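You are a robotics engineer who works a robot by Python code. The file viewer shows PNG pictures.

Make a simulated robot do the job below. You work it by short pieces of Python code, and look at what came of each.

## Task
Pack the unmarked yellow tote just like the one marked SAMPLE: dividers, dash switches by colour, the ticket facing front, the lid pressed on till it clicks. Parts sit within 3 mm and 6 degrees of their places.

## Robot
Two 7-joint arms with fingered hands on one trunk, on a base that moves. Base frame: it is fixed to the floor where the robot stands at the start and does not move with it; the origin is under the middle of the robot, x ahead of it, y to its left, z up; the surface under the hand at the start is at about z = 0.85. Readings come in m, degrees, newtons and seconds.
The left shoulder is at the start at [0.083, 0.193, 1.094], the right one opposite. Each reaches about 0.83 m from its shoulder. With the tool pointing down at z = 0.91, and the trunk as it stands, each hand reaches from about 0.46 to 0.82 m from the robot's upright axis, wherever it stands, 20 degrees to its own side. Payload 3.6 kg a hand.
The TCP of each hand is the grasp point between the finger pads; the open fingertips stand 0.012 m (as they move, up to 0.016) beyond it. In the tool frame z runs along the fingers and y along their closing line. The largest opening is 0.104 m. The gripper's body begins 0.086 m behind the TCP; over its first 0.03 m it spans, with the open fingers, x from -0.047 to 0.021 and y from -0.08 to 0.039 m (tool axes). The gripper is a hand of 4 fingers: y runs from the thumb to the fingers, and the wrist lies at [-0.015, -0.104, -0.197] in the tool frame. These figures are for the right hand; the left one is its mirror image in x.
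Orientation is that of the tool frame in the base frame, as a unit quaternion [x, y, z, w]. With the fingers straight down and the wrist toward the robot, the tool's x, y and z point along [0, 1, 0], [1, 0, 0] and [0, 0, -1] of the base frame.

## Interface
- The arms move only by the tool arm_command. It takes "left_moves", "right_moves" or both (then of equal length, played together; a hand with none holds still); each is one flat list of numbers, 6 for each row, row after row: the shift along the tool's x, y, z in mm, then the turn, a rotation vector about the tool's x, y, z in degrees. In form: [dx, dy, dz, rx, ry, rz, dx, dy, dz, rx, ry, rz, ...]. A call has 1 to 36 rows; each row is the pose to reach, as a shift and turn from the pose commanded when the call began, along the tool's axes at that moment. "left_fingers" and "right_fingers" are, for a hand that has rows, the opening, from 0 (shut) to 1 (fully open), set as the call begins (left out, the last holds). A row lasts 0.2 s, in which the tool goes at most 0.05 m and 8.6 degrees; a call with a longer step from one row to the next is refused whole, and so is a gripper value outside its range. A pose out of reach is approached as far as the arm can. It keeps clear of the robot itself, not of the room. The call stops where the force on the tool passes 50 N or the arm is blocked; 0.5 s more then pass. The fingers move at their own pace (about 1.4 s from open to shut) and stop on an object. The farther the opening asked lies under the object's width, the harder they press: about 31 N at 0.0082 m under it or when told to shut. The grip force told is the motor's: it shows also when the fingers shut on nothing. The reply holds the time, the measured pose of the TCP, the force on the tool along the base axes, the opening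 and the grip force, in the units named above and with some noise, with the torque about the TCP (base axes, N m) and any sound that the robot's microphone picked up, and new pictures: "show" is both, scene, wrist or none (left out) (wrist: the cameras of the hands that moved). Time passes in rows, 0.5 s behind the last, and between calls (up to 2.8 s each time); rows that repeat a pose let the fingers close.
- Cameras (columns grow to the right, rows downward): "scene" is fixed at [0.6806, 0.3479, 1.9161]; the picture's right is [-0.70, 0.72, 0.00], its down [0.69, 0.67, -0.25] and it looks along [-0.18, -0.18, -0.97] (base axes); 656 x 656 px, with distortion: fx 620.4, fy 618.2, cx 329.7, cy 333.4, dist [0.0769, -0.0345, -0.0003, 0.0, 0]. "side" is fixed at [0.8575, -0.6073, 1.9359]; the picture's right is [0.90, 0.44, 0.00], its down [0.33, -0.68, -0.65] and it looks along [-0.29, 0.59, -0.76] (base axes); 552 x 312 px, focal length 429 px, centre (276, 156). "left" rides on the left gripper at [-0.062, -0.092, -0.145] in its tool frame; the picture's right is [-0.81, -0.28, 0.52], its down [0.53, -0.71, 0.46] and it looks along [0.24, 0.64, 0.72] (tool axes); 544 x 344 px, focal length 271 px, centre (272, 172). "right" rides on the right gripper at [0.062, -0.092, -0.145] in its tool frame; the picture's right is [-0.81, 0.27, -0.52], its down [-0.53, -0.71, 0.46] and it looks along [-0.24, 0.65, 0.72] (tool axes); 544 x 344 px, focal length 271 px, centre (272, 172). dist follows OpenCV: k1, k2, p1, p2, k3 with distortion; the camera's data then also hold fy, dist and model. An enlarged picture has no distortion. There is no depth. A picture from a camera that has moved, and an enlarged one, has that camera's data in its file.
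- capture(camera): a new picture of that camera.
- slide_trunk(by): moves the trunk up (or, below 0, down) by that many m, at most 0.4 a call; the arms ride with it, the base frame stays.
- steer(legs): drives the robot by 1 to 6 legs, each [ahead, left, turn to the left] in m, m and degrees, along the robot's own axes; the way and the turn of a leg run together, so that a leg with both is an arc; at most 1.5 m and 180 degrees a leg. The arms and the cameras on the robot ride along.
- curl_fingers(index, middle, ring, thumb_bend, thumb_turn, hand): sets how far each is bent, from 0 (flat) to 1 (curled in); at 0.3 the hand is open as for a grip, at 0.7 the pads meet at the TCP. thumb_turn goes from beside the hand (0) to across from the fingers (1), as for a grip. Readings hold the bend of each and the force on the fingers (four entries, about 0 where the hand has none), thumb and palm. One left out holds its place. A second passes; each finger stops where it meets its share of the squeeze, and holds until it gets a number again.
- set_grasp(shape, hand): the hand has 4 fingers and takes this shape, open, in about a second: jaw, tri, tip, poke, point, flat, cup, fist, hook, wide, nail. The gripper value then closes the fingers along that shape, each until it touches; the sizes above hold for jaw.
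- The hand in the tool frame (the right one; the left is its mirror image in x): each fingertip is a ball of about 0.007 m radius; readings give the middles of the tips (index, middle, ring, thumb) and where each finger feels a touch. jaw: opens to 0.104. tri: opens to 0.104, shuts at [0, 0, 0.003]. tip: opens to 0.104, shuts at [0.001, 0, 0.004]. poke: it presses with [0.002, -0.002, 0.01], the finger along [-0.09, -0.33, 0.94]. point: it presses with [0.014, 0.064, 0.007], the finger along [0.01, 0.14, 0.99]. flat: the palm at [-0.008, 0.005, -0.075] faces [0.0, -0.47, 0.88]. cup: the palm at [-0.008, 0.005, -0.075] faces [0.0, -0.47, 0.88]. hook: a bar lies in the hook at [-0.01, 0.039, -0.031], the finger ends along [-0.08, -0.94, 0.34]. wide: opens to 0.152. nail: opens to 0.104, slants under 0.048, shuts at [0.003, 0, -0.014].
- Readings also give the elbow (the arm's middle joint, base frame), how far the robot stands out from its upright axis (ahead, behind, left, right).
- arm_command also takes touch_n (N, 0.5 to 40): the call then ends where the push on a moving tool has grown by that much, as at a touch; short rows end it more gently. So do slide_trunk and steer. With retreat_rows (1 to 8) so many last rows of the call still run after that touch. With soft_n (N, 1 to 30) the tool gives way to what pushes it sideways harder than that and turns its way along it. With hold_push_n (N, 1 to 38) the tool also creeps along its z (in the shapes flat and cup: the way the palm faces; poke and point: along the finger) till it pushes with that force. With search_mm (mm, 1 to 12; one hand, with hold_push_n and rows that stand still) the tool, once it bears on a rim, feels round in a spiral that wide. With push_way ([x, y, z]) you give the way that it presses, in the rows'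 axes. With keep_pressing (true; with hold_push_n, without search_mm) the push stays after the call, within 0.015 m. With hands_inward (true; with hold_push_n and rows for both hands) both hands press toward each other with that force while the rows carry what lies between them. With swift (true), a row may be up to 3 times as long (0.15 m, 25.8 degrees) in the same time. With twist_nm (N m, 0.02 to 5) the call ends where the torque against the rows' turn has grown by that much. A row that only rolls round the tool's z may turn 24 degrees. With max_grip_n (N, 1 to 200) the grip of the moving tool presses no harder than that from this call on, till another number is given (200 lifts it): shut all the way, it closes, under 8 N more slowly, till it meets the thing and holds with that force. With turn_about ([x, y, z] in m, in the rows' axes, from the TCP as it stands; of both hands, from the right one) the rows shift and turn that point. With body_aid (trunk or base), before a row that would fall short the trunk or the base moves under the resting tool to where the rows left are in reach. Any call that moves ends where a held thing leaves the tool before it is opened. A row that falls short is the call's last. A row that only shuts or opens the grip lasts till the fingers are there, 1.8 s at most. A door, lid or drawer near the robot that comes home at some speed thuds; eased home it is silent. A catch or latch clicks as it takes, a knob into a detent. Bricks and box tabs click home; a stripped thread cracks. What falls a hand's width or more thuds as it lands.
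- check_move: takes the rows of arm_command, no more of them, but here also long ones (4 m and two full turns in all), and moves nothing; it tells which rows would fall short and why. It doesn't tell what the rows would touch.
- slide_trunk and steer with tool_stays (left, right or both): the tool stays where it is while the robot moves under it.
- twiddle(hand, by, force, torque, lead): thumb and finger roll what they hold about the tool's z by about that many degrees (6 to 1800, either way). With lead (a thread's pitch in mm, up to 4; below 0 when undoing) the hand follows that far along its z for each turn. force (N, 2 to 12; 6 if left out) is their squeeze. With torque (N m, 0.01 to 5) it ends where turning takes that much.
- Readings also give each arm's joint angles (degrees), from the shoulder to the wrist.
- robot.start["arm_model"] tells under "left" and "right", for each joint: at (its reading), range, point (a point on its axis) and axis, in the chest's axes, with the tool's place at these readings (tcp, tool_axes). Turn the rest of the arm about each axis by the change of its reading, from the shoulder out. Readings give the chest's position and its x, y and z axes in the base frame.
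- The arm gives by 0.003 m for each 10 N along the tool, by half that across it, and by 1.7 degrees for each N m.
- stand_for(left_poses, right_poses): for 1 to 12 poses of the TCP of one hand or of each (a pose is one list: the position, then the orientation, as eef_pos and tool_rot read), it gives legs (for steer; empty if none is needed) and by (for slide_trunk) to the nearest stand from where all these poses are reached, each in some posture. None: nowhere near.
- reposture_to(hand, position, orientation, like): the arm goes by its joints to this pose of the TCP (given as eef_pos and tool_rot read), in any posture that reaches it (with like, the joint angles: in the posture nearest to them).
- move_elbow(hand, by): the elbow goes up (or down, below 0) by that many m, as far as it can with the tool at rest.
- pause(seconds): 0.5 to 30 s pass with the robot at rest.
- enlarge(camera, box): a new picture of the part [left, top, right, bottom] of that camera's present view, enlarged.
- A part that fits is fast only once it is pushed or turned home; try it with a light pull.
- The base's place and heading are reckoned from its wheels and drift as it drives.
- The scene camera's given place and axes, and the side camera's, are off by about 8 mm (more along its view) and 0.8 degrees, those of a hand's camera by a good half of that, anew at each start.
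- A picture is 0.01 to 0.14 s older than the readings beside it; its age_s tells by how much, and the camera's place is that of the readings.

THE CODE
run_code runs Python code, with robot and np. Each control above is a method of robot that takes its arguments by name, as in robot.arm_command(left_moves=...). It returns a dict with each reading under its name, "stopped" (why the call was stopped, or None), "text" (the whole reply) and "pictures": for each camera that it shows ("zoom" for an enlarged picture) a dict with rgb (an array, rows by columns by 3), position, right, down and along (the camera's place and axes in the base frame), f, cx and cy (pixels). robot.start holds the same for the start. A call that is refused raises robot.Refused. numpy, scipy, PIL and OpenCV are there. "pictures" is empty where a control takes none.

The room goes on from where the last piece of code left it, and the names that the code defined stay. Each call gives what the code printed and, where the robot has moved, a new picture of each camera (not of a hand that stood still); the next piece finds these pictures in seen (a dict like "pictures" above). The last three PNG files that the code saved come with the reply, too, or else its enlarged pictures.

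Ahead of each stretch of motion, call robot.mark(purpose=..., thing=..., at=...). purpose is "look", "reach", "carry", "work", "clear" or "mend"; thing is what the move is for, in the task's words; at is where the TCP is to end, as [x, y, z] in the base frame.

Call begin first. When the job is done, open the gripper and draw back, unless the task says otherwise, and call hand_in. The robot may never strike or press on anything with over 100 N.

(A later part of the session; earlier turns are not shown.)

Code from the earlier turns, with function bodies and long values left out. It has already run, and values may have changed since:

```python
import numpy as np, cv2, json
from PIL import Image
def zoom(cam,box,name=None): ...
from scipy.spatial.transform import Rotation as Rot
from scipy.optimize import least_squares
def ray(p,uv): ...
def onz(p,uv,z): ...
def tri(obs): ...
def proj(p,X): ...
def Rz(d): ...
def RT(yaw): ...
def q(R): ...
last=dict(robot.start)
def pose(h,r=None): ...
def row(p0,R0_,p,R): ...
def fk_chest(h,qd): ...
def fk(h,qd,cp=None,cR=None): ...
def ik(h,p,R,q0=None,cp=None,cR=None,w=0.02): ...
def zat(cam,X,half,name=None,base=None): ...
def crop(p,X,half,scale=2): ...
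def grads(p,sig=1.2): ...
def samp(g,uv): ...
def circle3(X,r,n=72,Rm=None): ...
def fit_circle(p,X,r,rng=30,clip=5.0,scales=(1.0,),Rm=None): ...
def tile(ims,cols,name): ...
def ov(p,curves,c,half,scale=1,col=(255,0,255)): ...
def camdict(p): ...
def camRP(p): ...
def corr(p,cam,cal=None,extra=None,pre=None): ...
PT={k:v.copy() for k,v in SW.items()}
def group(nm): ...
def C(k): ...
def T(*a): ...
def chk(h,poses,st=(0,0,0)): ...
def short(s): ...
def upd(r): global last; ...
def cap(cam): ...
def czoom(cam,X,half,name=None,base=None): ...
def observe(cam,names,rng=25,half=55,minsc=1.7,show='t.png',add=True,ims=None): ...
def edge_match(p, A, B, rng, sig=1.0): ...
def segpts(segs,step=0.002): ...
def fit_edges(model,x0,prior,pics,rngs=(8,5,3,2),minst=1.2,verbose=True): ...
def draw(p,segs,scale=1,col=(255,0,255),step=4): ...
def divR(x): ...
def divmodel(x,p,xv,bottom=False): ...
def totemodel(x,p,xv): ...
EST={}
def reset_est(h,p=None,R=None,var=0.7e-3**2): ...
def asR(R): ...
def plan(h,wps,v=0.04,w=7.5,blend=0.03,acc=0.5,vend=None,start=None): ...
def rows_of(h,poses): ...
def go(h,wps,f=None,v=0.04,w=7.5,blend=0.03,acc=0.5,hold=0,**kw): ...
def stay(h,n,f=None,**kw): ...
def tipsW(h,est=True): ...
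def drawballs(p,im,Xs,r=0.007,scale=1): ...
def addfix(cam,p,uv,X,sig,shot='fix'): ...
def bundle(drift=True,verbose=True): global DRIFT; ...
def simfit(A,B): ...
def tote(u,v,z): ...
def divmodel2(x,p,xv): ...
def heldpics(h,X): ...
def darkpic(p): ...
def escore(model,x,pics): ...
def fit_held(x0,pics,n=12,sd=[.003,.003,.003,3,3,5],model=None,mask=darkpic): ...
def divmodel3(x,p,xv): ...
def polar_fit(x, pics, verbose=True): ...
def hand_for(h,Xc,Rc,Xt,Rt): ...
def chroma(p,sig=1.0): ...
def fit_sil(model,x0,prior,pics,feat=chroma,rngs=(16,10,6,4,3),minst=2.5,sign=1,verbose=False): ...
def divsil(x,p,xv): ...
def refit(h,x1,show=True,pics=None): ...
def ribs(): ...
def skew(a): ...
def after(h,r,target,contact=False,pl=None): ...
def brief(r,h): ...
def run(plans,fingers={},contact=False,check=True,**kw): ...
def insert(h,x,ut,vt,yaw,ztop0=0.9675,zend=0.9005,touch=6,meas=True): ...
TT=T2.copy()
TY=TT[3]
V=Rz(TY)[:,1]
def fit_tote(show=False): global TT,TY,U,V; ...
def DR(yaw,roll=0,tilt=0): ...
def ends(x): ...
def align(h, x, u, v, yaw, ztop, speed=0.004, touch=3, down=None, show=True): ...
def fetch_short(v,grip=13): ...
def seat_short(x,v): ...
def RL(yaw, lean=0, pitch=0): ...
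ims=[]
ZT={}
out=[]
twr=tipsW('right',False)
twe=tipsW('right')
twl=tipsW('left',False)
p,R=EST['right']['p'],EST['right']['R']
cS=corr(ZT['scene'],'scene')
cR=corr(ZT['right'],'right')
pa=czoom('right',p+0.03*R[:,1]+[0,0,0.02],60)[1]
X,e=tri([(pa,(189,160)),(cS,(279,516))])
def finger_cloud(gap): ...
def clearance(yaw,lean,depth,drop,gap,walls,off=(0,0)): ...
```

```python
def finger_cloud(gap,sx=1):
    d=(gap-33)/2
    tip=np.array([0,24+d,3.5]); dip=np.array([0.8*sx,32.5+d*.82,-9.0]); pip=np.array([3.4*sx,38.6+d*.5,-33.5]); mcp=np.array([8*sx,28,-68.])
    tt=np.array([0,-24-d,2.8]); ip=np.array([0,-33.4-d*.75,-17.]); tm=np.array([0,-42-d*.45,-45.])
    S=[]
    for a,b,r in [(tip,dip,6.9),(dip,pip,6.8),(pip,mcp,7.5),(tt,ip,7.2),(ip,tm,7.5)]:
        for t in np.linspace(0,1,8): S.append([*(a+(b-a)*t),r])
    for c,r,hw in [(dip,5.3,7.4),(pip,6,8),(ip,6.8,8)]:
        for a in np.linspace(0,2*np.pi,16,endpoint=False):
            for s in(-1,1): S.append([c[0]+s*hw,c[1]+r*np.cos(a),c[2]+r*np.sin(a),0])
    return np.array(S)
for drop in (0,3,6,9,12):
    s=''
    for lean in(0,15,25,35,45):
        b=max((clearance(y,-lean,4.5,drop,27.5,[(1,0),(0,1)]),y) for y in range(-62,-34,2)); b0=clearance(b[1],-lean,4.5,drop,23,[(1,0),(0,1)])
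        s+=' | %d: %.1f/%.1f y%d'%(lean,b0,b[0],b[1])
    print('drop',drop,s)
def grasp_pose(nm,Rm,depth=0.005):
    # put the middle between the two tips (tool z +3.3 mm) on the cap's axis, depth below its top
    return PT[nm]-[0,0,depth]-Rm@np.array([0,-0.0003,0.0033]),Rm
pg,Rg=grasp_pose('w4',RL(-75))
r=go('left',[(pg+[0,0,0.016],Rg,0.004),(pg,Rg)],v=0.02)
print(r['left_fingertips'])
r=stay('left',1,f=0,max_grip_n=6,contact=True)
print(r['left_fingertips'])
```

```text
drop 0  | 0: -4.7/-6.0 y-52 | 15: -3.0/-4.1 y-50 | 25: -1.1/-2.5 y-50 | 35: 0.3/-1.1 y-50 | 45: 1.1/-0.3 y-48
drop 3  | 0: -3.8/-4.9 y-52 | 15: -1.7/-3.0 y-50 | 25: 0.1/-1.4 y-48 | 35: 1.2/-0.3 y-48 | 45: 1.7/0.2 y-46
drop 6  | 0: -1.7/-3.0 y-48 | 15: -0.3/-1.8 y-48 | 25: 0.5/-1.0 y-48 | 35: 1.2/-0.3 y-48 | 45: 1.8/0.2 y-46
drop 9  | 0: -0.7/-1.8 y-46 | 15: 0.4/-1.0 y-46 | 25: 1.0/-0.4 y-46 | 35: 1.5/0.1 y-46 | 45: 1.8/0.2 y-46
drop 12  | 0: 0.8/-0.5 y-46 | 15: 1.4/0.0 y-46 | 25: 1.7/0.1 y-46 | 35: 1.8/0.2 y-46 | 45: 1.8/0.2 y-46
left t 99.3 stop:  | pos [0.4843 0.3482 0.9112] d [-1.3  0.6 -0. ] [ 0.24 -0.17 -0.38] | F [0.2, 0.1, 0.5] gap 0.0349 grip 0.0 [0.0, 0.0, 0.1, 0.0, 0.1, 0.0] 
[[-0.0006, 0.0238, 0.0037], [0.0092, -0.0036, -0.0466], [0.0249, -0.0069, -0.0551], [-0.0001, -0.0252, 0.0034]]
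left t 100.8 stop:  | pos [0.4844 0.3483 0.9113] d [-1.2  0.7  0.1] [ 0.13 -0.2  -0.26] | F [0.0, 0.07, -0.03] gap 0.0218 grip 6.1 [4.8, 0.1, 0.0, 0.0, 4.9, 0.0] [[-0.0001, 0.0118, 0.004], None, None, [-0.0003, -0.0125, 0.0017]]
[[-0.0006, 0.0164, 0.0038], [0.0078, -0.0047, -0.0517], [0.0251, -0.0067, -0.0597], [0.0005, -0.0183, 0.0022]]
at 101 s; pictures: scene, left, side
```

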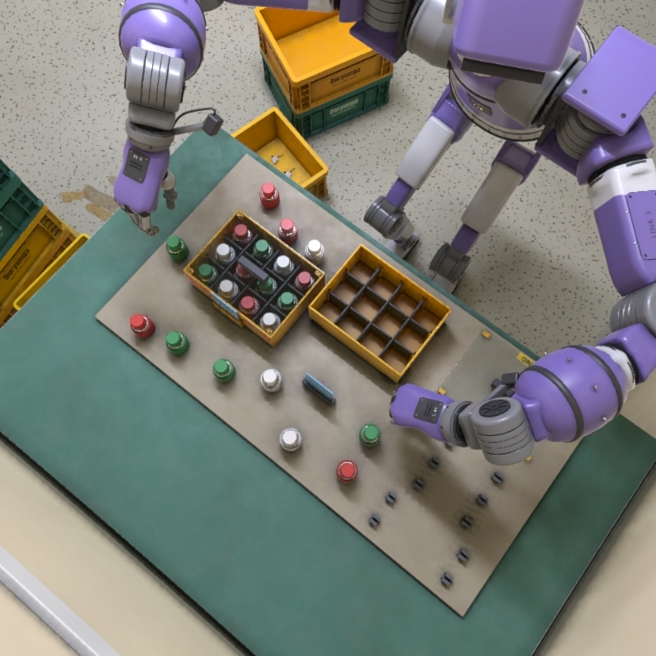

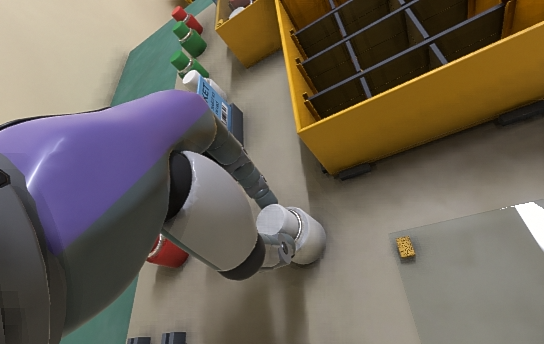

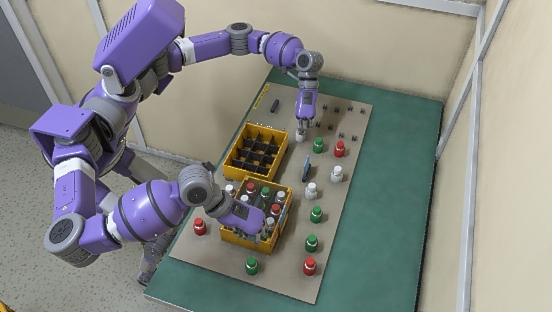

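```python
CELL={'A':(-.048,-.024),'B':(0,.024),'C':(.048,-.072),'D':(.048,.072),'E':(-.048,.072),'F':(0,-.072),'G':(0,-.024),'H':(.048,.024),'I':(-.048,-.072),'J':(-.048,.024),'K':(0,.072),'L':(.048,-.024)}
ZTOP=0.9169
def swR(x): return Rot.from_euler('xy',x[3:5],degrees=True).as_matrix()
DIM=[0.0178,0.0535,0.012]
def swpts(x,p,xv,dim=None):
    rb,Hs,rc=dim if dim is not None else DIM
    c=x[:3]+(x[5:8] if p.get('hand') and len(x)>5 else 0); Rm=swR(x)
    cam=swR(xv).T@(p['position']-xv[:3]); a0=np.arctan2(cam[1],cam[0]); dh=np.hypot(*cam[:2]); A=[];B=[]
    def arc(r,z,a1,a2,n):
        a=np.linspace(a1,a2,n); A.append(np.stack([r*np.cos(a),r*np.sin(a),z+0*a],-1)); B.append(np.stack([-np.sin(a),np.cos(a),0*a],-1))
    def line(r,z1,z2,n):
        if dh<2*r: return
        for s in(-1,1):
            a=a0+s*np.arccos(r/dh); z=np.linspace(z1,z2,n); A.append(np.stack([r*np.cos(a)+0*z,r*np.sin(a)+0*z,z],-1)); B.append(np.tile([0,0,1.],(n,1)))
    arc(0.0105,0,0,2*np.pi*35/36,36); line(rb,-0.025,-Hs+0.003,14); arc(rb,-Hs+0.001,a0-1.35,a0+1.35,26); line(rc,-0.003,-0.010,4)
    return np.concatenate(A)@Rm.T+c,np.concatenate(B)@Rm.T
def fit_pts(fn,x0,prior,pics,rngs=(10,6,4,3,2),minst=1.5):
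    x0=np.array(x0,float);x=x0.copy();prior=np.array(prior,float)
    for rg in rngs:
        M=[]
        for p in pics:
            A,B=fn(x,p,x); uv,nr,st=edge_match(p,A,B,rg); M.append((uv,nr,st>minst))
        xv=x.copy()
        def f(y):
            r=[]
            for p,(uv,nr,ok) in zip(pics,M):
                e=((proj(p,fn(y,p,xv)[0])-uv)*nr).sum(1)[ok]; sc=max(1.2,rg/3); r.append(e/(1+(e/sc)**2)**.35/2)
            return np.concatenate(r+[(y-x0)/prior])
        x=least_squares(f,x,x_scale=prior,method='lm',ftol=1e-5,xtol=1e-5).x
    sc=[]
    for p in pics:
        A,B=fn(x,p,x); uv,nr,st=edge_match(p,A,B,2.5); e=np.abs(((proj(p,A)-uv)*nr).sum(1)); sc.append(float((np.log1p(st/3)*(e<1.5)).sum().round(0)))
    return x,sc
def drawpts(p,A,c,half,scale):
    u,v=c[0]-half,c[1]-half
    im=np.array(Image.fromarray(p['rgb']).crop((int(u),int(v),int(u)+2*half,int(v)+2*half)).resize((int(2*half*scale),)*2,Image.BICUBIC))
    for a,b in (proj(p,A)-[int(u),int(v)])*scale: cv2.circle(im,(int(a),int(b)),1,(255,0,255),-1)
    return Image.fromarray(im)
# sizes from a standing switch
X=PT['w2']; pics=[czoom('scene',X-[0,0,.02],55)[1],czoom('side',X-[0,0,.02],46)[1],czoom('right',X-[0,0,.02],50)[1]]
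y,sc=fit_pts(lambda d,p,dv: swpts(np.r_[X,0,0],p,np.r_[X,0,0],d),DIM,[.001,.002,.001],pics[:2],rngs=(4,3,2)); print(y,sc)
def carry(h,cell,Rm,zb=0.931,via=None,off=(0,0)):
    e=EST[h]; G=e['p'].copy(); top=tote(CELL[cell][0]+off[0],CELL[cell][1]+off[1],zb+0.054)
    tgt=top-[0,0,GD[h]]-Rm@np.array([0,-0.0003,0.0033])
    zt=max(tgt[2]+0.012,via or 0)
    d=tgt-G; d[2]=0; L=np.linalg.norm(d); d/=L
    return [(np.r_[G[:2],zt],None,0.018),(np.r_[tgt[:2],zt],Rm,0.02),(tgt,Rm)]
GD={'left':0.005,'right':0.005}
robot.mark(purpose='carry',thing='white dash switch',at=list(tote(*CELL['L'],0.915)))
r=go('left',carry('left','L',RL(-80)),v=0.035)
def fit_switch(h,x0=None,name='t2.png',cams=('scene','side')):
    e=EST[h]
    if x0 is None: x0=np.r_[e['p']+e['R']@np.array([0,-0.0003,0.0033])+[0,0,GD[h]],0,0]
    Xm=x0[:3]-[0,0,0.025]
    pics=[czoom(c,Xm,{'scene':55,'side':46}[c])[1] for c in cams]+[czoom(h,Xm,75)[1]]; pics[-1]['hand']=True
    res=[]
    for a,b in [(0,0),(4,0),(-4,0),(0,4),(0,-4),(7,7),(-7,7),(7,-7),(-7,-7)]:
        xi=np.r_[x0[:3],x0[3]+a,x0[4]+b,0,0,0]
        y,sc=fit_pts(swpts,xi,[.002,.002,.002,6,6,.0008,.0008,.0008],pics); res.append((sum(sc),y,sc))
    res.sort(key=lambda a:-a[0]); y=res[0][1]
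    for s,a,sc in res[:3]: print('  ',s,a,sc)
    tile([drawpts(p,swpts(y,p,y)[0],proj(p,Xm)[0],hf,420/2/hf) for p,hf in zip(pics,[{'scene':130,'side':90}[c] for c in cams]+[165])],3,name)
    b=y[:3]+swR(y)@np.array([0,0,-0.054]); f=lambda X:(Rz(-TY)@(X-np.r_[TT[:2],0])*1000).round(1)
    print('top',f(y[:3]),'bottom',f(b),'tilt',y[3:5].round(1)); return y
print(r['left_fingertips'])
y=fit_switch('left')
```

```text
[0.0179 0.0523 0.0119] [234.0, 221.0]
left t 103.2 stop:  | pos [0.4501 0.1739 0.9808] d [ 0.5  0.5 -1.8] [0.16 0.13 0.15] | F [0.1, -0.2, -0.7] gap 0.0217 grip 5.7 [5.0, 0.0, 0.0, 0.0, 5.0, 0.0] [[0.0001, 0.0116, 0.0038], None, None, [0.0, -0.0127, 0.0018]]
[[-0.0006, 0.0164, 0.0038], [0.0086, -0.0031, -0.0581], [0.0244, -0.0048, -0.0654], [0.0005, -0.0183, 0.0022]]
   459.0 [ 0.4497  0.1742  0.9844  0.153  -1.2151  0.0013 -0.0008  0.0009] [60.0, 210.0, 189.0]
   453.0 [ 0.4498  0.1741  0.9844  0.1692 -1.1852  0.0013 -0.0008  0.0009] [54.0, 209.0, 190.0]
   383.0 [ 0.4501  0.1733  0.984   1.3797 -0.5254  0.0008 -0.0001  0.0002] [67.0, 204.0, 112.0]
top [ 48.5 -23.4 984.4] bottom [ 49.7 -23.4 930.4] tilt [ 0.2 -1.2]
at 103 s; pictures: scene, left, side, t2.png
```

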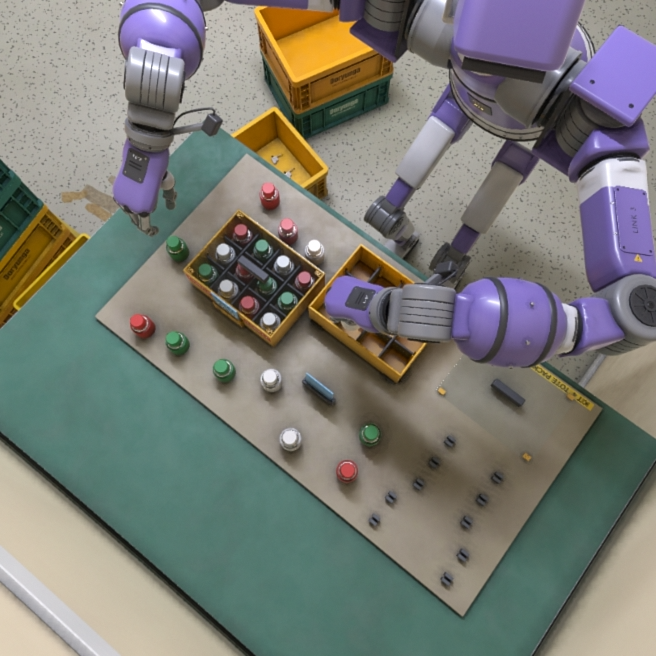

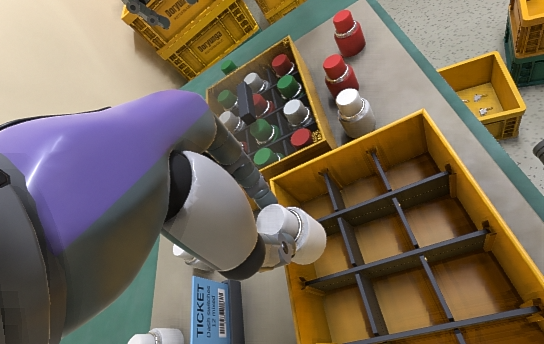

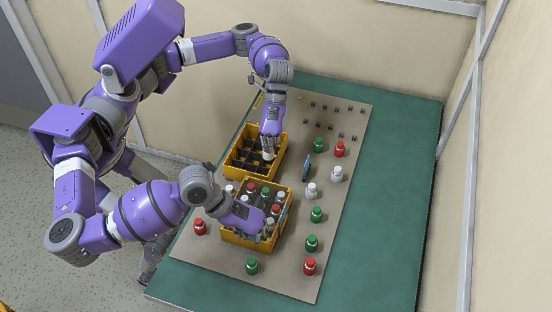

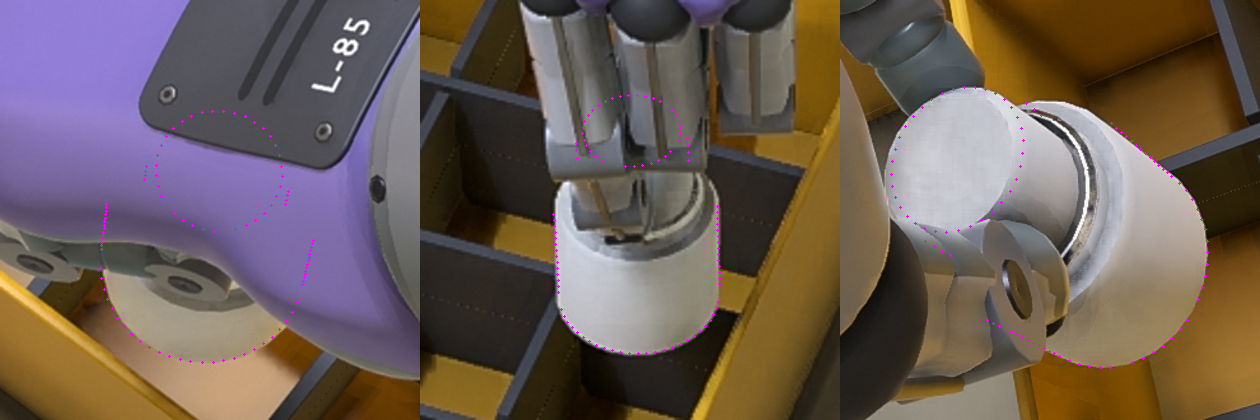

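```python
DIM=[0.0179,0.0528,0.012]
def setdown(h,y,cell,off=(0,0),drop=-0.0006,**kw):
    e=EST[h]; b=y[:3]+swR(y)@np.array([0,0,-0.054*0.8])
    d=tote(CELL[cell][0]+off[0],CELL[cell][1]+off[1],0)-b; d[2]=ZTOP+drop-y[2]
    p=e['p']+d; print('shift mm',(d*1000).round(1))
    return go(h,[(np.r_[p[:2],e['p'][2]-0.012],None,0.006),(p,None)],v=0.02,acc=0.35,contact=True,**kw)
r=setdown('left',y,'L')
y=fit_switch('left',np.r_[tote(*CELL['L'],ZTOP),0,0])
```

```text
shift mm [ -1.4  -0.8 -68.1]
left t 104.9 stop:  | pos [0.448  0.1722 0.9158] d [-0.2 -0.4  1.3] [0.05 0.11 0.15] | F [0.2, -0.7, -0.7] gap 0.0217 grip 5.7 [5.1, 0.1, 0.0, 0.0, 5.0, 0.0] [[-0.0003, 0.0134, 0.0039], None, None, [0.0003, -0.0118, 0.0019]]
   217.0 [ 0.4494  0.1718  0.9155 -2.7699 -1.3272  0.001  -0.0002 -0.0001] [22.0, 65.0, 130.0]
   212.0 [ 0.4507  0.1721  0.915  -5.8662 -4.0703 -0.0004 -0.0003 -0.0002] [28.0, 52.0, 132.0]
   202.0 [0.4485 0.1728 0.9163 7.0802 7.1636 0.0003 0.0005 0.0003] [58.0, 75.0, 69.0]
top [ 47.9 -25.7 915.5] bottom [ 48.9 -28.4 861.6] tilt [-2.8 -1.3]
at 105 s; pictures: scene, left, side, t2.png
```

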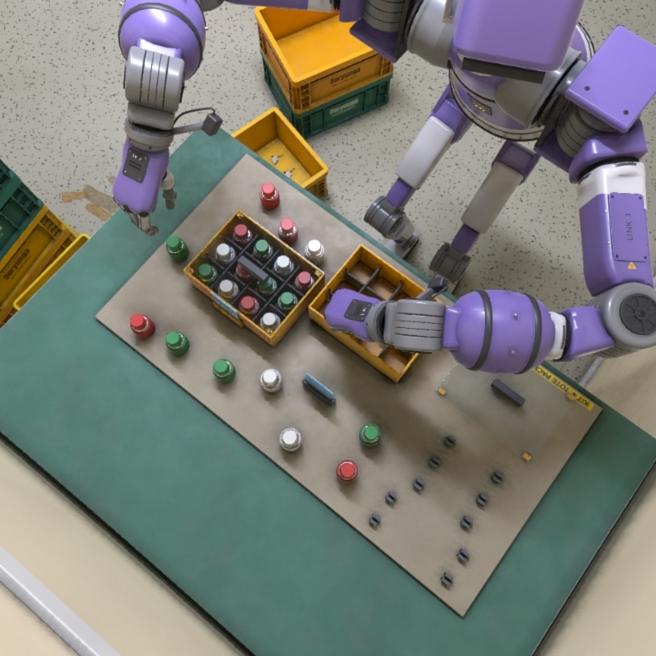

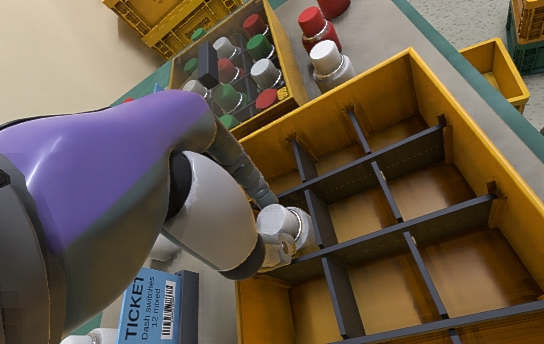

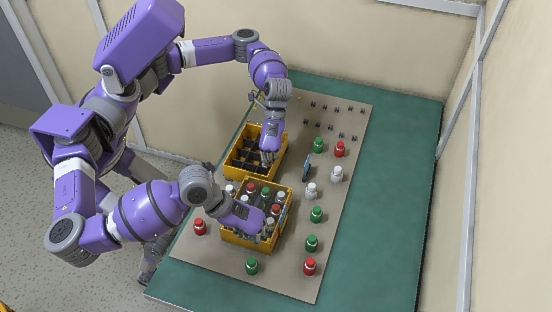

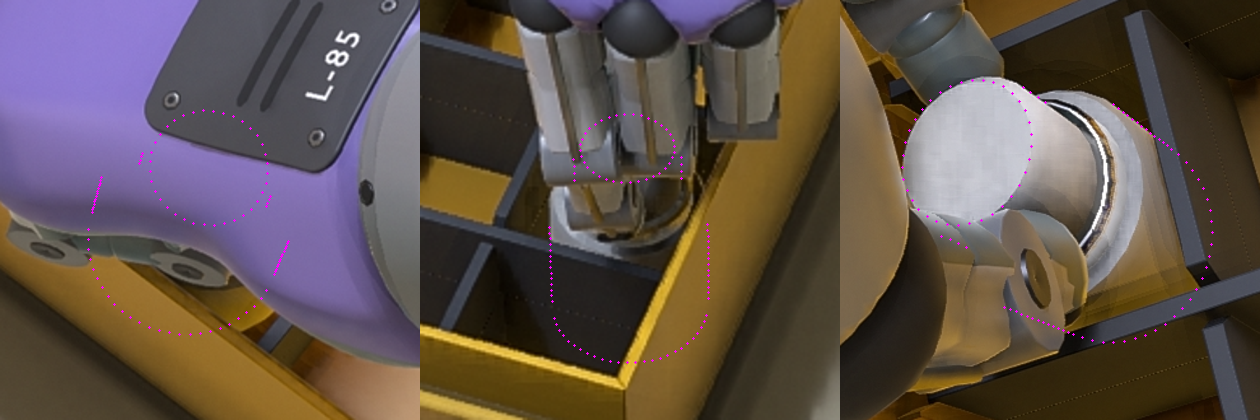

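```python
NAME={'r':'red dash switch','g':'green dash switch','w':'white dash switch'}
FO=0.297
def release(h,nm,f=FO):
    robot.mark(purpose='clear',thing=NAME[nm[0]],at=list(EST[h]['p']+[0,0,0.04]))
    return stay(h,1,f=f,contact=True)
def reach_wps(h,nm,Rm,zt=0.958,depth=0.005,mid=None):
    pg,Rg=grasp_pose(nm,Rm,depth); p0=EST[h]['p']; w=[]
    if p0[2]<zt-0.01: w.append((np.r_[p0[:2],zt],None,0.018))
    if mid is not None: w.append(mid)
    return w+[(np.r_[pg[:2],zt],Rg,0.02),(pg,Rg)]
def pick(h,nm,Rm,zt=0.958,depth=0.005,f=None,mid=None):
    robot.mark(purpose='reach',thing=NAME[nm[0]],at=list(PT[nm]-[0,0,0.002]))
    r=go(h,reach_wps(h,nm,Rm,zt,depth,mid),f=f,v=0.038,w=8,acc=0.4); GD[h]=depth
    assert not r['stopped'] and max(r[h+'_finger forces'])<0.6,'touch on the way'
    pg,Rg=grasp_pose(nm,Rm,depth); d=pg-EST[h]['p']
    r=run({h:[(pg,EST[h]['R'])]},{h:0},max_grip_n=6,check=False,contact=True)
    assert 0.019<r[h+'_finger_gap']<0.0255,'grip'
    return r
def bring(h,nm,cell,Rm,off=(0,0),via=None,**kw):
    robot.mark(purpose='carry',thing=NAME[nm[0]],at=list(tote(*CELL[cell],0.915)))
    r=go(h,carry(h,cell,Rm,off=off,via=via),v=0.036,w=8)
    assert 0.019<r[h+'_finger_gap']<0.0255,'grip'
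    return fit_switch(h,**kw)
PLACED={}
def check_cells(cells=None,name='t3.png'):
    ims=[]
    for c in (cells or PLACED):
        X=tote(*CELL[c],ZTOP); obs=[]; line=c+' '+PLACED.get(c,'')
        for cam,half in [('scene',55),('side',46)]:
            p=czoom(cam,X,half)[1]; uv,s,sc,cu=fit_circle(p,X,0.0105,rng=20 if cam=='scene' else 10,scales=(1,))
            d=Rz(-TY)@(onz(p,uv,ZTOP)-X)*1000; line+=' | %s d(u,v)=(%.1f,%.1f) r%.2f sc%.1f'%(cam,d[0],d[1],s,sc)
            ims.append(ov(p,[cu],uv,90 if cam=='scene' else 45,1 if cam=='scene' else 2))
        print(line)
    tile(ims,8,name)
release('left','w4'); PLACED['L']='w4'
pick('left','g4',RL(-65))
check_cells(['L'])
y=bring('left','g4','H',RL(-80))
```

```text
left t 106.4 stop:  | pos [0.448  0.1721 0.916 ] d [-0.2 -0.5  1.5] [0.05 0.11 0.15] | F [0.09, -0.09, -0.13] gap 0.0302 grip 0.0 [0.0, 0.0, 0.0, 0.0, 0.0, 0.0] 
left t 108.9 stop:  | pos [0.5606 0.3244 0.9129] d [ 1.3 -1.6  1.3] [-0.07 -0.1  -0.1 ] | F [-0.4, 0.3, 0.3] gap 0.0302 grip 0.1 [0.1, 0.0, 0.1, 0.0, 0.0, 0.1] 
left t 110.2 stop:  | pos [0.5592 0.3257 0.9115] d [ 0.5 -1.   0.4] [-0.04 -0.21 -0.1 ] | F [-0.5, 1.0, 0.6] gap 0.0196 grip 6.1 [5.9, 0.0, 0.0, 0.0, 6.0, 0.0] [[-0.0013, 0.0114, 0.0038], None, None, [-0.0011, -0.0138, 0.003]]
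L w4 | scene d(u,v)=(-1.1,-0.6) r1.03 sc3.3 | side d(u,v)=(-1.0,-0.5) r1.03 sc3.4
left t 112.5 stop:  | pos [0.4428 0.222  0.985 ] d [-0.6  0.8  1.2] [0.   0.1  0.17] | F [-0.3, -0.1, -0.1] gap 0.0197 grip 5.6 [5.7, 0.0, 0.0, 0.0, 5.7, 0.0] [[-0.0017, 0.0103, 0.0036], None, None, [-0.001, -0.0132, 0.0028]]
   391.0 [ 0.4421  0.2226  0.9869  0.3442 -0.1268 -0.0002 -0.0008  0.0001] [63.0, 161.0, 167.0]
   391.0 [ 0.4421  0.2225  0.987   0.4159 -0.1791 -0.0002 -0.0007  0.    ] [63.0, 161.0, 167.0]
   388.0 [ 0.4421  0.2227  0.9869  0.3164 -0.0857 -0.0002 -0.0008  0.0001] [63.0, 161.0, 164.0]
top [ 46.8  25.6 986.9] bottom [ 47.   25.9 932.9] tilt [ 0.3 -0.1]
at 112 s; pictures: scene, left, side, t3.png, t2.png
```

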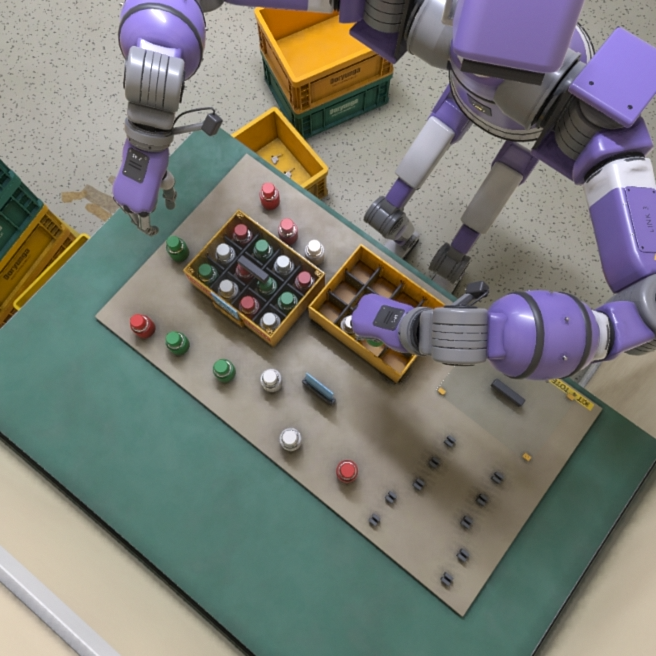

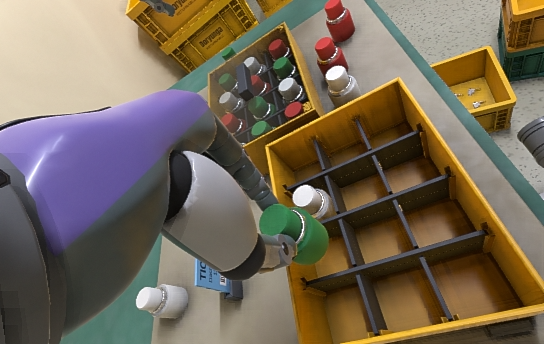

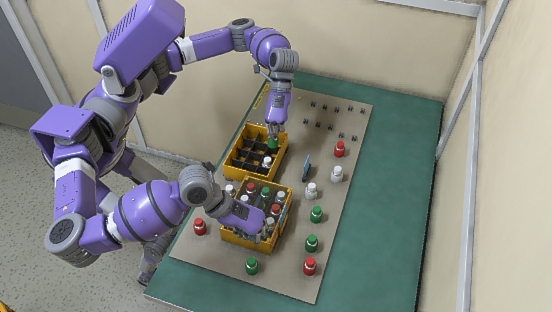

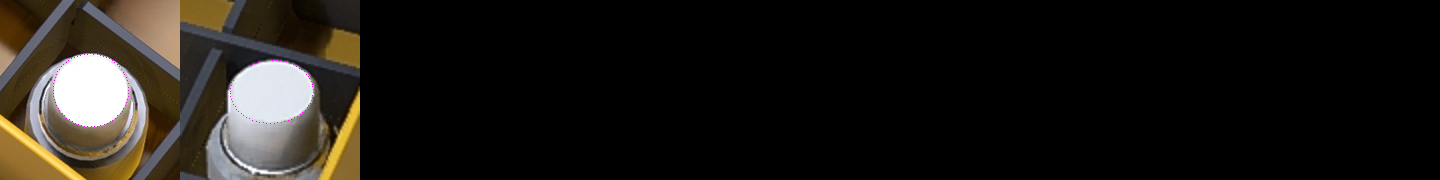

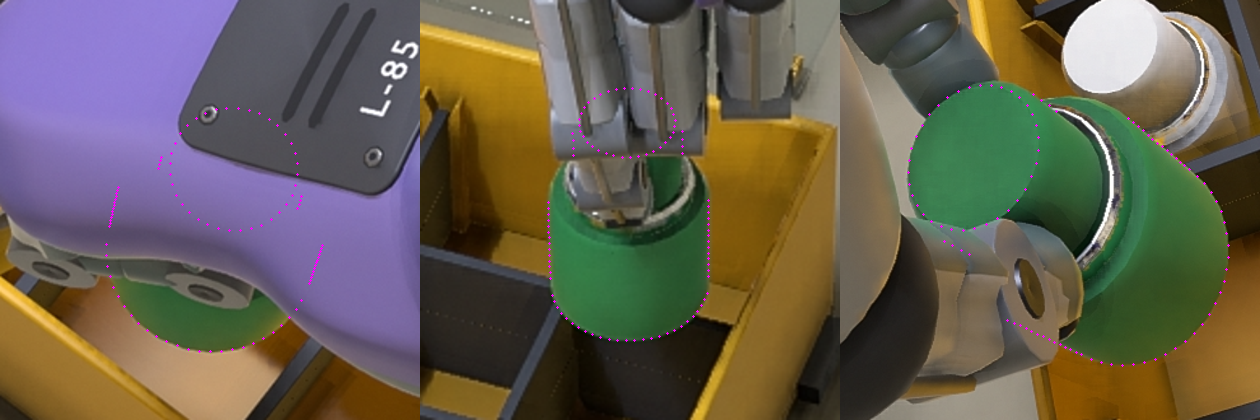

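```python
r=setdown('left',y,'H'); release('left','g4'); PLACED['H']='g4'
def clear2(h,cell,yaw,lean,depth=4.5,drop=0,gap=23,off=(0,0)):
    S=finger_cloud(gap,-1 if h=='left' else 1); Rm=Rz(-TY)@RL(yaw,lean); c=np.array(CELL[cell])*1000
    W=(S[:,:3]-[0,0,3.2])@Rm.T+[c[0]+off[0],c[1]+off[1],-8-depth+drop]; out=[]
    for n,lim in [((1,0),70.5),((-1,0),70.5),((0,1),94.5),((0,-1),94.5)]:
        a=lim-W[:,:2]@np.array(n); out.append((np.where(W[:,2]<0,a,np.where(a>0,np.hypot(a,W[:,2]),W[:,2]))-S[:,3]).min())
    nb=99
    for k,cc in CELL.items():
        if k==cell: continue
        a=np.linalg.norm(W[:,:2]-np.array(cc)*1000,axis=1)-12; dz=W[:,2]+8
        nb=min(nb,(np.where(dz<0,a,np.where(a>0,np.hypot(a,dz),dz))-S[:,3]).min())
    return sorted(np.round(out,1))[:2],round(nb,1)
for h,cell,ys,sg in [('left','D',-48,-1),('left','I',-42,1),('right','E',42,-1),('right','C',48,1)]:
    for lean in(30,35,40,45):
        print(h,cell,lean,[(yw,[float(a) for a in clear2(h,cell,yw,sg*lean,drop=2)[0]],float(clear2(h,cell,yw,sg*lean,drop=2,gap=30)[1])) for yw in(ys-2,ys,ys+2)])
def chk2(h,wps):
    pl=[(np.array(w[0]),R_) for w,R_ in zip(wps,[None]*len(wps))]; Rc=EST[h]['R']; pl=[]
    for w in wps:
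        Rc=Rc if w[1] is None else w[1]; pl.append((np.array(w[0]),Rc))
    return short(robot.check_move(**{h+'_moves':rows_of(h,pl)})['text'].split('\n')[0])
for h,nm,cell,yws,yw,sg in [('left','r4','D',(-60,-45,-30,-15),-48,-1),('left','w3','I',(-60,-45,-30,-15),-42,1),('left','w2','I',(-60,-45,-30,-15),-42,1),('right','g1','E',(0,15,30,45),42,-1),('right','r1','C',(15,30,45,60),48,1)]:
    for lean in(35,45):
        o=[]
        for y0 in yws:
            pg,Rg=grasp_pose(nm,RL(y0,sg*lean)); Rt=RL(yw,sg*lean)
            o.append(chk2(h,[(EST[h]['p']+[0,0,0.05],None),(pg+[0,0,0.05],Rg),(pg,Rg),(pg+[0,0,0.085],Rg),(tote(*CELL[cell],0.995),Rt),(tote(*CELL[cell],0.915),Rt)])[:70])
        print(h,nm,cell,lean,o)
```

```text
shift mm [  1.3  -1.7 -70.6]
left t 113.9 stop:  | pos [0.4457 0.2198 0.9136] d [1.  0.3 0.5] [-0.11  0.08  0.17] | F [-0.2, 0.9, 2.8] gap 0.0197 grip 5.8 [6.0, 0.0, 0.0, 0.0, 6.1, 0.1] [[-0.0014, 0.0117, 0.0044], None, None, [-0.0003, -0.0131, 0.0031]]
left t 115.6 stop:  | pos [0.4442 0.2199 0.9141] d [-0.5  0.4  1. ] [0.   0.1  0.17] | F [-0.02, 0.28, 1.84] gap 0.0365 grip 0.3 [2.4, 0.0, 0.0, 0.0, 0.1, 0.0] [[-0.0022, 0.0223, 0.011], None, None, None]
left D 30 [(-50, [-0.2, 0.7], 6.9), (-48, [0.1, 0.6], 8.0), (-46, [-0.1, 1.3], 9.1)]
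left D 35 [(-50, [0.4, 1.4], 5.8), (-48, [0.6, 1.2], 6.9), (-46, [0.2, 1.8], 7.9)]
left D 40 [(-50, [0.9, 2.1], 4.6), (-48, [1.3, 1.4], 5.6), (-46, [0.5, 1.8], 6.6)]
left D 45 [(-50, [0.9, 2.8], 3.5), (-48, [1.4, 2.0], 4.3), (-46, [1.1, 1.8], 5.2)]
left I 30 [(-44, [-1.1, 1.3], 10.3), (-42, [-0.4, 0.6], 9.6), (-40, [-0.2, 0.3], 8.5)]
left I 35 [(-44, [0.2, 1.8], 9.1), (-42, [0.3, 1.2], 8.5), (-40, [0.4, 1.0], 7.4)]
left I 40 [(-44, [0.4, 1.8], 8.0), (-42, [1.0, 1.4], 7.2), (-40, [0.9, 1.7], 6.2)]
left I 45 [(-44, [1.0, 1.8], 6.8), (-42, [1.4, 1.7], 5.9), (-40, [0.9, 2.3], 5.0)]
right E 30 [(40, [-0.2, 0.3], 8.5), (42, [-0.4, 0.6], 9.6), (44, [-1.1, 1.3], 10.3)]
right E 35 [(40, [0.4, 1.0], 7.4), (42, [0.3, 1.2], 8.5), (44, [0.2, 1.8], 9.1)]
right E 40 [(40, [0.9, 1.7], 6.2), (42, [1.0, 1.4], 7.2), (44, [0.4, 1.8], 8.0)]
right E 45 [(40, [0.9, 2.3], 5.0), (42, [1.4, 1.7], 5.9), (44, [1.0, 1.8], 6.8)]
right C 30 [(46, [-0.1, 1.3], 9.1), (48, [0.1, 0.6], 8.0), (50, [-0.2, 0.7], 6.9)]
right C 35 [(46, [0.2, 1.8], 7.9), (48, [0.6, 1.2], 6.9), (50, [0.4, 1.4], 5.8)]
right C 40 [(46, [0.5, 1.8], 6.6), (48, [1.3, 1.4], 5.6), (50, [0.9, 2.1], 4.6)]
right C 45 [(46, [1.1, 1.8], 5.2), (48, [1.4, 2.0], 4.3), (50, [0.9, 2.8], 3.5)]
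left r4 D 35 ['ok', 'ok', 'ok', 'ok']
left r4 D 45 ['ok', 'ok', 'ok', 'ok']
left w3 I 35 ['row 2, 3, 4, 5 (row 2: the arm is stretched; short by 0.091 m and 17.0', 'row 2, 3, 4, 5 (row 2: the arm is stretched; short by 0.07 m and 15.0 ', 'row 2, 3, 4 (row 2: the arm is stretched; short by 0.034 m and 10.0 de', 'ok']
left w3 I 45 ['row 2, 3, 4, 5 (row 2: the arm is stretched; short by 0.104 m and 23.0', 'row 2, 3, 4, 5 (row 2: the arm is stretched; short by 0.085 m and 21.0', 'row 2, 3, 4 (row 2: the arm is stretched; short by 0.053 m and 16.0 de', 'ok']
left w2 I 35 ['row 2, 3, 4 (row 2: the arm is stretched; short by 0.047 m and 10.0 de', 'row 2, 3, 4 (row 2: the arm is stretched; short by 0.008 m and 2.0 deg', 'ok', 'ok']
left w2 I 45 ['row 2, 3, 4, 5 (row 2: the arm is stretched; short by 0.062 m and 16.0', 'row 2, 3, 4 (row 2: the arm is stretched; short by 0.029 m and 8.0 deg', 'ok', 'ok']
right g1 E 35 ['ok', 'row 3 (row 3: joint 7 at its end (1 is at the shoulder); short by 0.01', 'row 2, 3, 4, 5 (row 2: joint 7 at its end (1 is at the shoulder); shor', 'row 2, 3, 4, 5 (row 2: joint 7 at its end (1 is at the shoulder); shor']
right g1 E 45 ['ok', 'row 3 (row 3: joint 7 at its end (1 is at the shoulder); short by 0.03', 'row 2, 3, 4, 5 (row 2: joint 7 at its end (1 is at the shoulder); shor', 'row 2, 3, 4, 5 (row 2: joint 7 at its end (1 is at the shoulder); shor']
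right r1 C 35 ['row 2, 3, 4 (row 2: joint 4 at its end (1 is at the shoulder); short b', 'row 2, 3, 4, 5 (row 2: joint 4 at its end (1 is at the shoulder); shor', 'row 2, 3, 4, 5 (row 2: joint 4 at its end (1 is at the shoulder); shor', 'row 2, 3, 4, 5 (row 2: joint 4 at its end (1 is at the shoulder); shor']
right r1 C 45 ['row 2, 3, 4 (row 2: joint 4 at its end (1 is at the shoulder); short b', 'row 2, 3, 4, 5 (row 2: joint 4 at its end (1 is at the shoulder); shor', 'row 2, 3, 4, 5 (row 2: joint 4 at its end (1 is at the shoulder); shor', 'row 2, 3, 4, 5 (row 2: joint 4 at its end (1 is at the shoulder); shor']
at 116 s; pictures: scene, left, side
```

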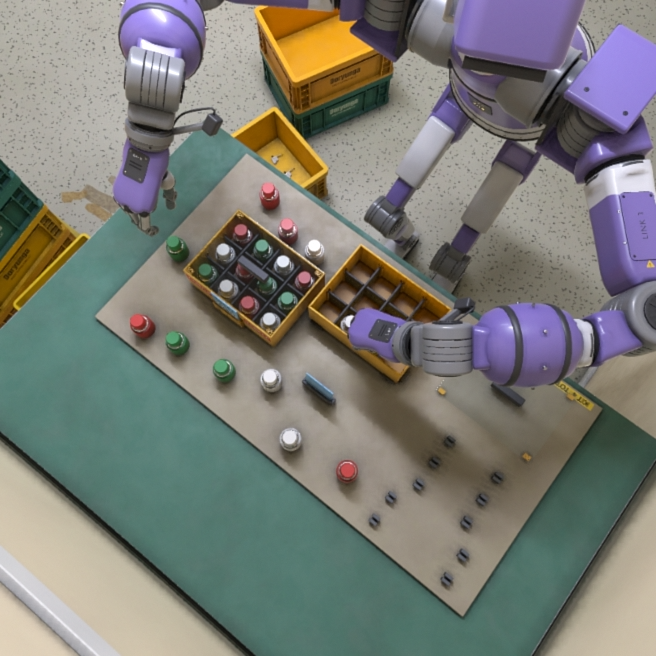

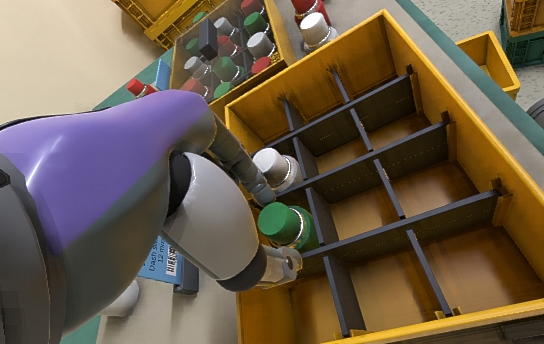

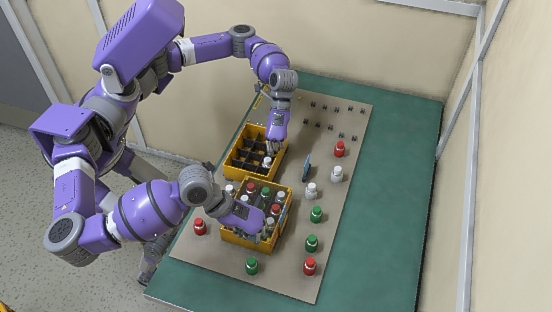

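```python
def chk2(h,wps):
    Rc=EST[h]['R']; pl=[]
    for w in wps:
        Rc=Rc if w[1] is None else w[1]; pl.append((np.array(w[0]),Rc))
    t=robot.check_move(**{h+'_moves':rows_of(h,pl)})['text'].split('\n')[0]
    return 'ok' if t.startswith('every') else t.split('short: ')[-1].replace('(1 is at the shoulder)','').split('; the last')[0].split('; another')[0].split('; with')[0][:80]
def test(h,nm,y0,cell,yw,lean):
    pg,Rg=grasp_pose(nm,RL(y0,lean)); Rt=RL(yw,lean)
    return chk2(h,[(EST[h]['p']+[0,0,0.05],None),(pg+[0,0,0.05],Rg),(pg,Rg),(pg+[0,0,0.085],Rg),(tote(*CELL[cell],0.995),Rt),(tote(*CELL[cell],0.915),Rt)])
for a in [('right','r3',0,'C',48,40),('right','r3',15,'C',48,40),('right','r3',30,'C',48,40),('right','r3',45,'C',48,40),
          ('right','g1',0,'E',42,-40),('right','g1',-15,'E',42,-40),('right','g3',0,'E',42,-40),('right','g2',0,'E',42,-40),
          ('left','w2',-20,'I',-42,40),('left','w3',-10,'I',-42,40),('left','w3',0,'I',-42,40),
          ('left','w3',-20,'K',-20,0),('left','w2',-20,'K',-20,0),('left','w3',-35,'K',-20,0),
          ('right','r1',45,'A',72,0),('right','r2',60,'A',72,0),('right','r1',30,'B',45,0),('right','w1',60,'J',72,0),('right','w1',60,'J',80,0),
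          ('right','g2',5,'F',15,0),('right','g3',10,'G',30,0),('right','g3',10,'F',10,0),('left','w2',-40,'J',-80,0),('left','w3',-30,'J',-80,0),('left','w1',-80,'J',-80,0),('left','w1',-60,'I',-42,40)]:
    print(a,test(*a))
print(last['right_joint angles'])
```

```text
('right', 'r3', 0, 'C', 48, 40) ok
('right', 'r3', 15, 'C', 48, 40) ok
('right', 'r3', 30, 'C', 48, 40) ok
('right', 'r3', 45, 'C', 48, 40) row 4 (row 4: joint 3, 7 at its end ; short by 0.011 m and 0.0 degrees
('right', 'g1', 0, 'E', 42, -40) ok
('right', 'g1', -15, 'E', 42, -40) ok
('right', 'g3', 0, 'E', 42, -40) ok
('right', 'g2', 0, 'E', 42, -40) ok
('left', 'w2', -20, 'I', -42, 40) ok
('left', 'w3', -10, 'I', -42, 40) ok
('left', 'w3', 0, 'I', -42, 40) ok
('left', 'w3', -20, 'K', -20, 0) ok
('left', 'w2', -20, 'K', -20, 0) ok
('left', 'w3', -35, 'K', -20, 0) ok
('right', 'r1', 45, 'A', 72, 0) ok
('right', 'r2', 60, 'A', 72, 0) row 2, 3, 4 (row 2: joint 7 at its end ; short by 0.038 m and 10.0 degrees
('right', 'r1', 30, 'B', 45, 0) ok
('right', 'w1', 60, 'J', 72, 0) ok
('right', 'w1', 60, 'J', 80, 0) ok
('right', 'g2', 5, 'F', 15, 0) ok
('right', 'g3', 10, 'G', 30, 0) ok
('right', 'g3', 10, 'F', 10, 0) ok
('left', 'w2', -40, 'J', -80, 0) ok
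('left', 'w3', -30, 'J', -80, 0) ok
('left', 'w1', -80, 'J', -80, 0) ok
('left', 'w1', -60, 'I', -42, 40) ok
[126.7, 58.7, -73.7, 98.2, -103.2, 76.8, -150.6]
at 116 s; pictures: scene, side
```

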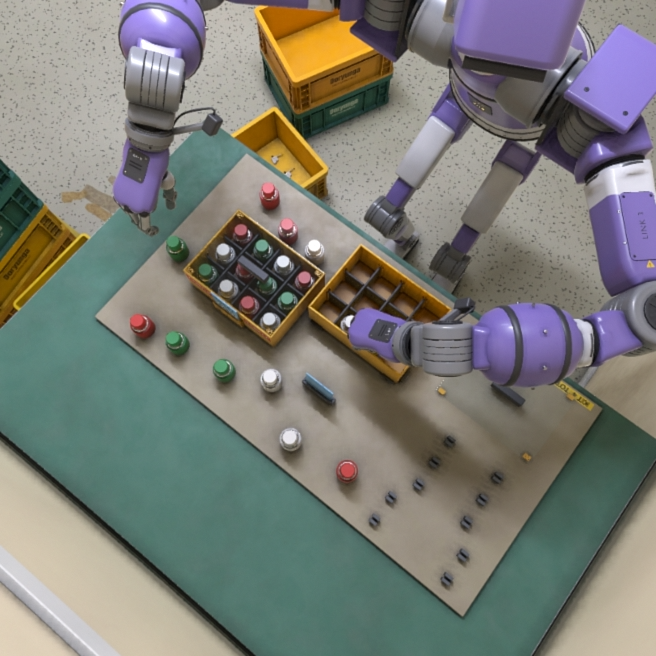

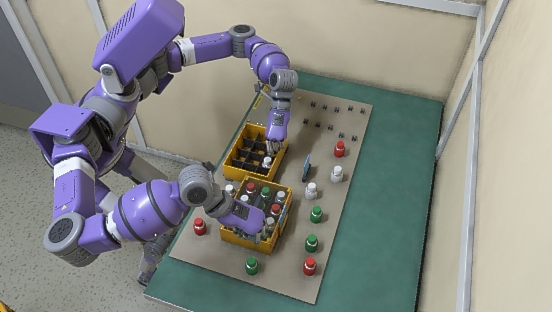

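```python
pick('left','r4',RL(-48,-40),zt=0.96,depth=0.0042)
check_cells(['L','H'])
print(last['left_fingertips'],np.array(last['left_elbow'])@V)
y=bring('left','r4','D',RL(-48,-40),off=(-0.0006,-0.0006))
```

```text
left t 118.2 stop:  | pos [0.6287 0.3384 0.9111] d [ 1.2 -0.9  0. ] [-0.18  0.19  0.07] | F [0.0, -0.5, 0.3] gap 0.031 grip 0.0 [0.1, 0.0, 0.0, 0.0, 0.0, 0.0] 
left t 119.5 stop:  | pos [0.6277 0.3393 0.9093] d [ 0.7 -0.4 -1.9] [-0.18  0.19  0.07] | F [-0.6, 0.5, 0.0] gap 0.0168 grip 6.4 [5.7, 0.0, 0.0, 0.1, 5.9, 0.0] [[-0.0003, 0.0115, 0.0041], None, None, [0.0008, -0.0128, 0.0027]]
Traceback (most recent call last):
  File "code76", line 2, in <module>
    pick('left','r4',RL(-48,-40),zt=0.96,depth=0.0042)
    ~~~~^^^^^^^^^^^^^^^^^^^^^^^^^^^^^^^^^^^^^^^^^^^^^^
  File "code73", line 18, in pick
    assert 0.019<r[h+'_finger_gap']<0.0255,'grip'
           ^^^^^^^^^^^^^^^^^^^^^^^^^^^^^^^
AssertionError: grip
at 120 s; pictures: scene, left, side
```

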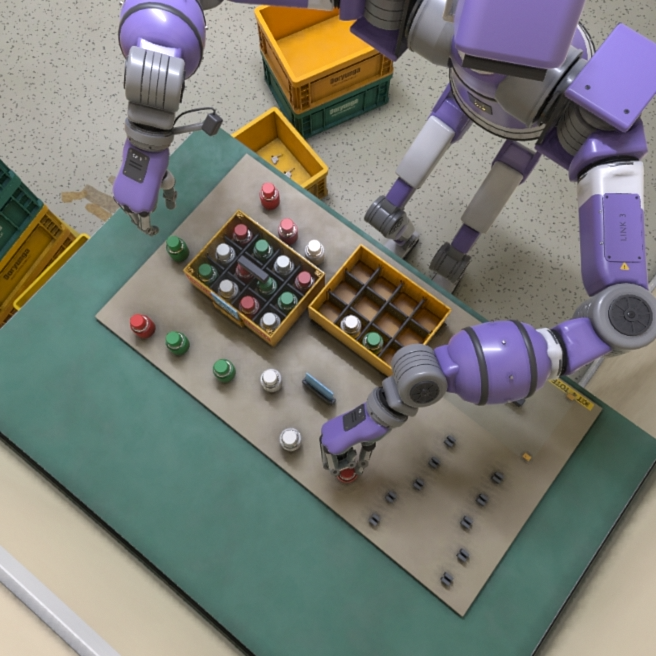

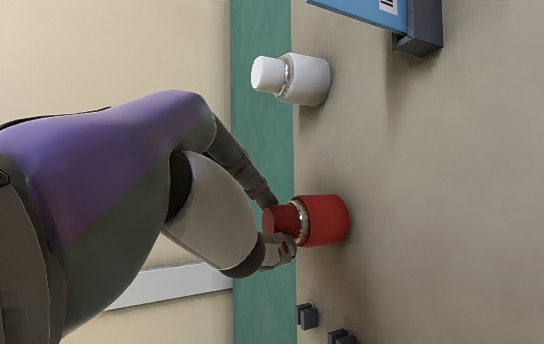

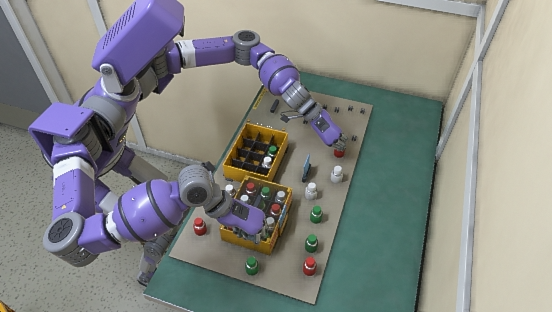

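```python
print(last['left_fingertips'])
czoom('left',PT['r4']-[0,0,0.015],55,'a.png'); czoom('scene',PT['r4'],25,'b.png')
check_cells(['L','H'])
def held_ok(r,h):
    t=r.get(h+'_touch'); 
    return bool(t) and t[0] is not None and t[3] is not None and 0.020<np.linalg.norm(np.array(t[0])-t[3])<0.028 and r[h+'_finger forces'][0]>1
def pick(h,nm,Rm,zt=0.958,depth=0.0042,f=None,mid=None):
    robot.mark(purpose='reach',thing=NAME[nm[0]],at=list(PT[nm]-[0,0,0.002]))
    r=go(h,reach_wps(h,nm,Rm,zt,depth,mid),f=f,v=0.038,w=8,acc=0.4); GD[h]=depth
    assert not r['stopped'] and max(r[h+'_finger forces'])<0.6,'touch on the way'
    return grab(h,nm,Rm,depth)
def grab(h,nm,Rm,depth=0.0042):
    pg,Rg=grasp_pose(nm,Rm,depth); GD[h]=depth
    r=run({h:[(pg,EST[h]['R'])]},{h:0},max_grip_n=6,check=False,contact=True)
    assert held_ok(r,h),'grip'
    return r
def bring(h,nm,cell,Rm,off=(0,0),via=None,**kw):
    robot.mark(purpose='carry',thing=NAME[nm[0]],at=list(tote(*CELL[cell],0.915)))
    r=go(h,carry(h,cell,Rm,off=off,via=via),v=0.036,w=8)
    assert held_ok(r,h),'grip'
    print(r[h+'_fingertips'])
    return fit_switch(h,**kw)
```

```text
[[0.0004, 0.0159, 0.0034], [0.0084, -0.0043, -0.0508], [0.025, -0.0072, -0.0594], [0.0004, -0.0184, 0.0027]]
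L w4 | scene d(u,v)=(-1.1,-0.8) r1.03 sc3.3 | side d(u,v)=(-1.1,-0.8) r1.03 sc3.4
H g4 | scene d(u,v)=(-0.4,-0.7) r1.00 sc3.3 | side d(u,v)=(-0.6,-0.8) r1.02 sc2.7
at 120 s; pictures: a.png, b.png, t3.png
```

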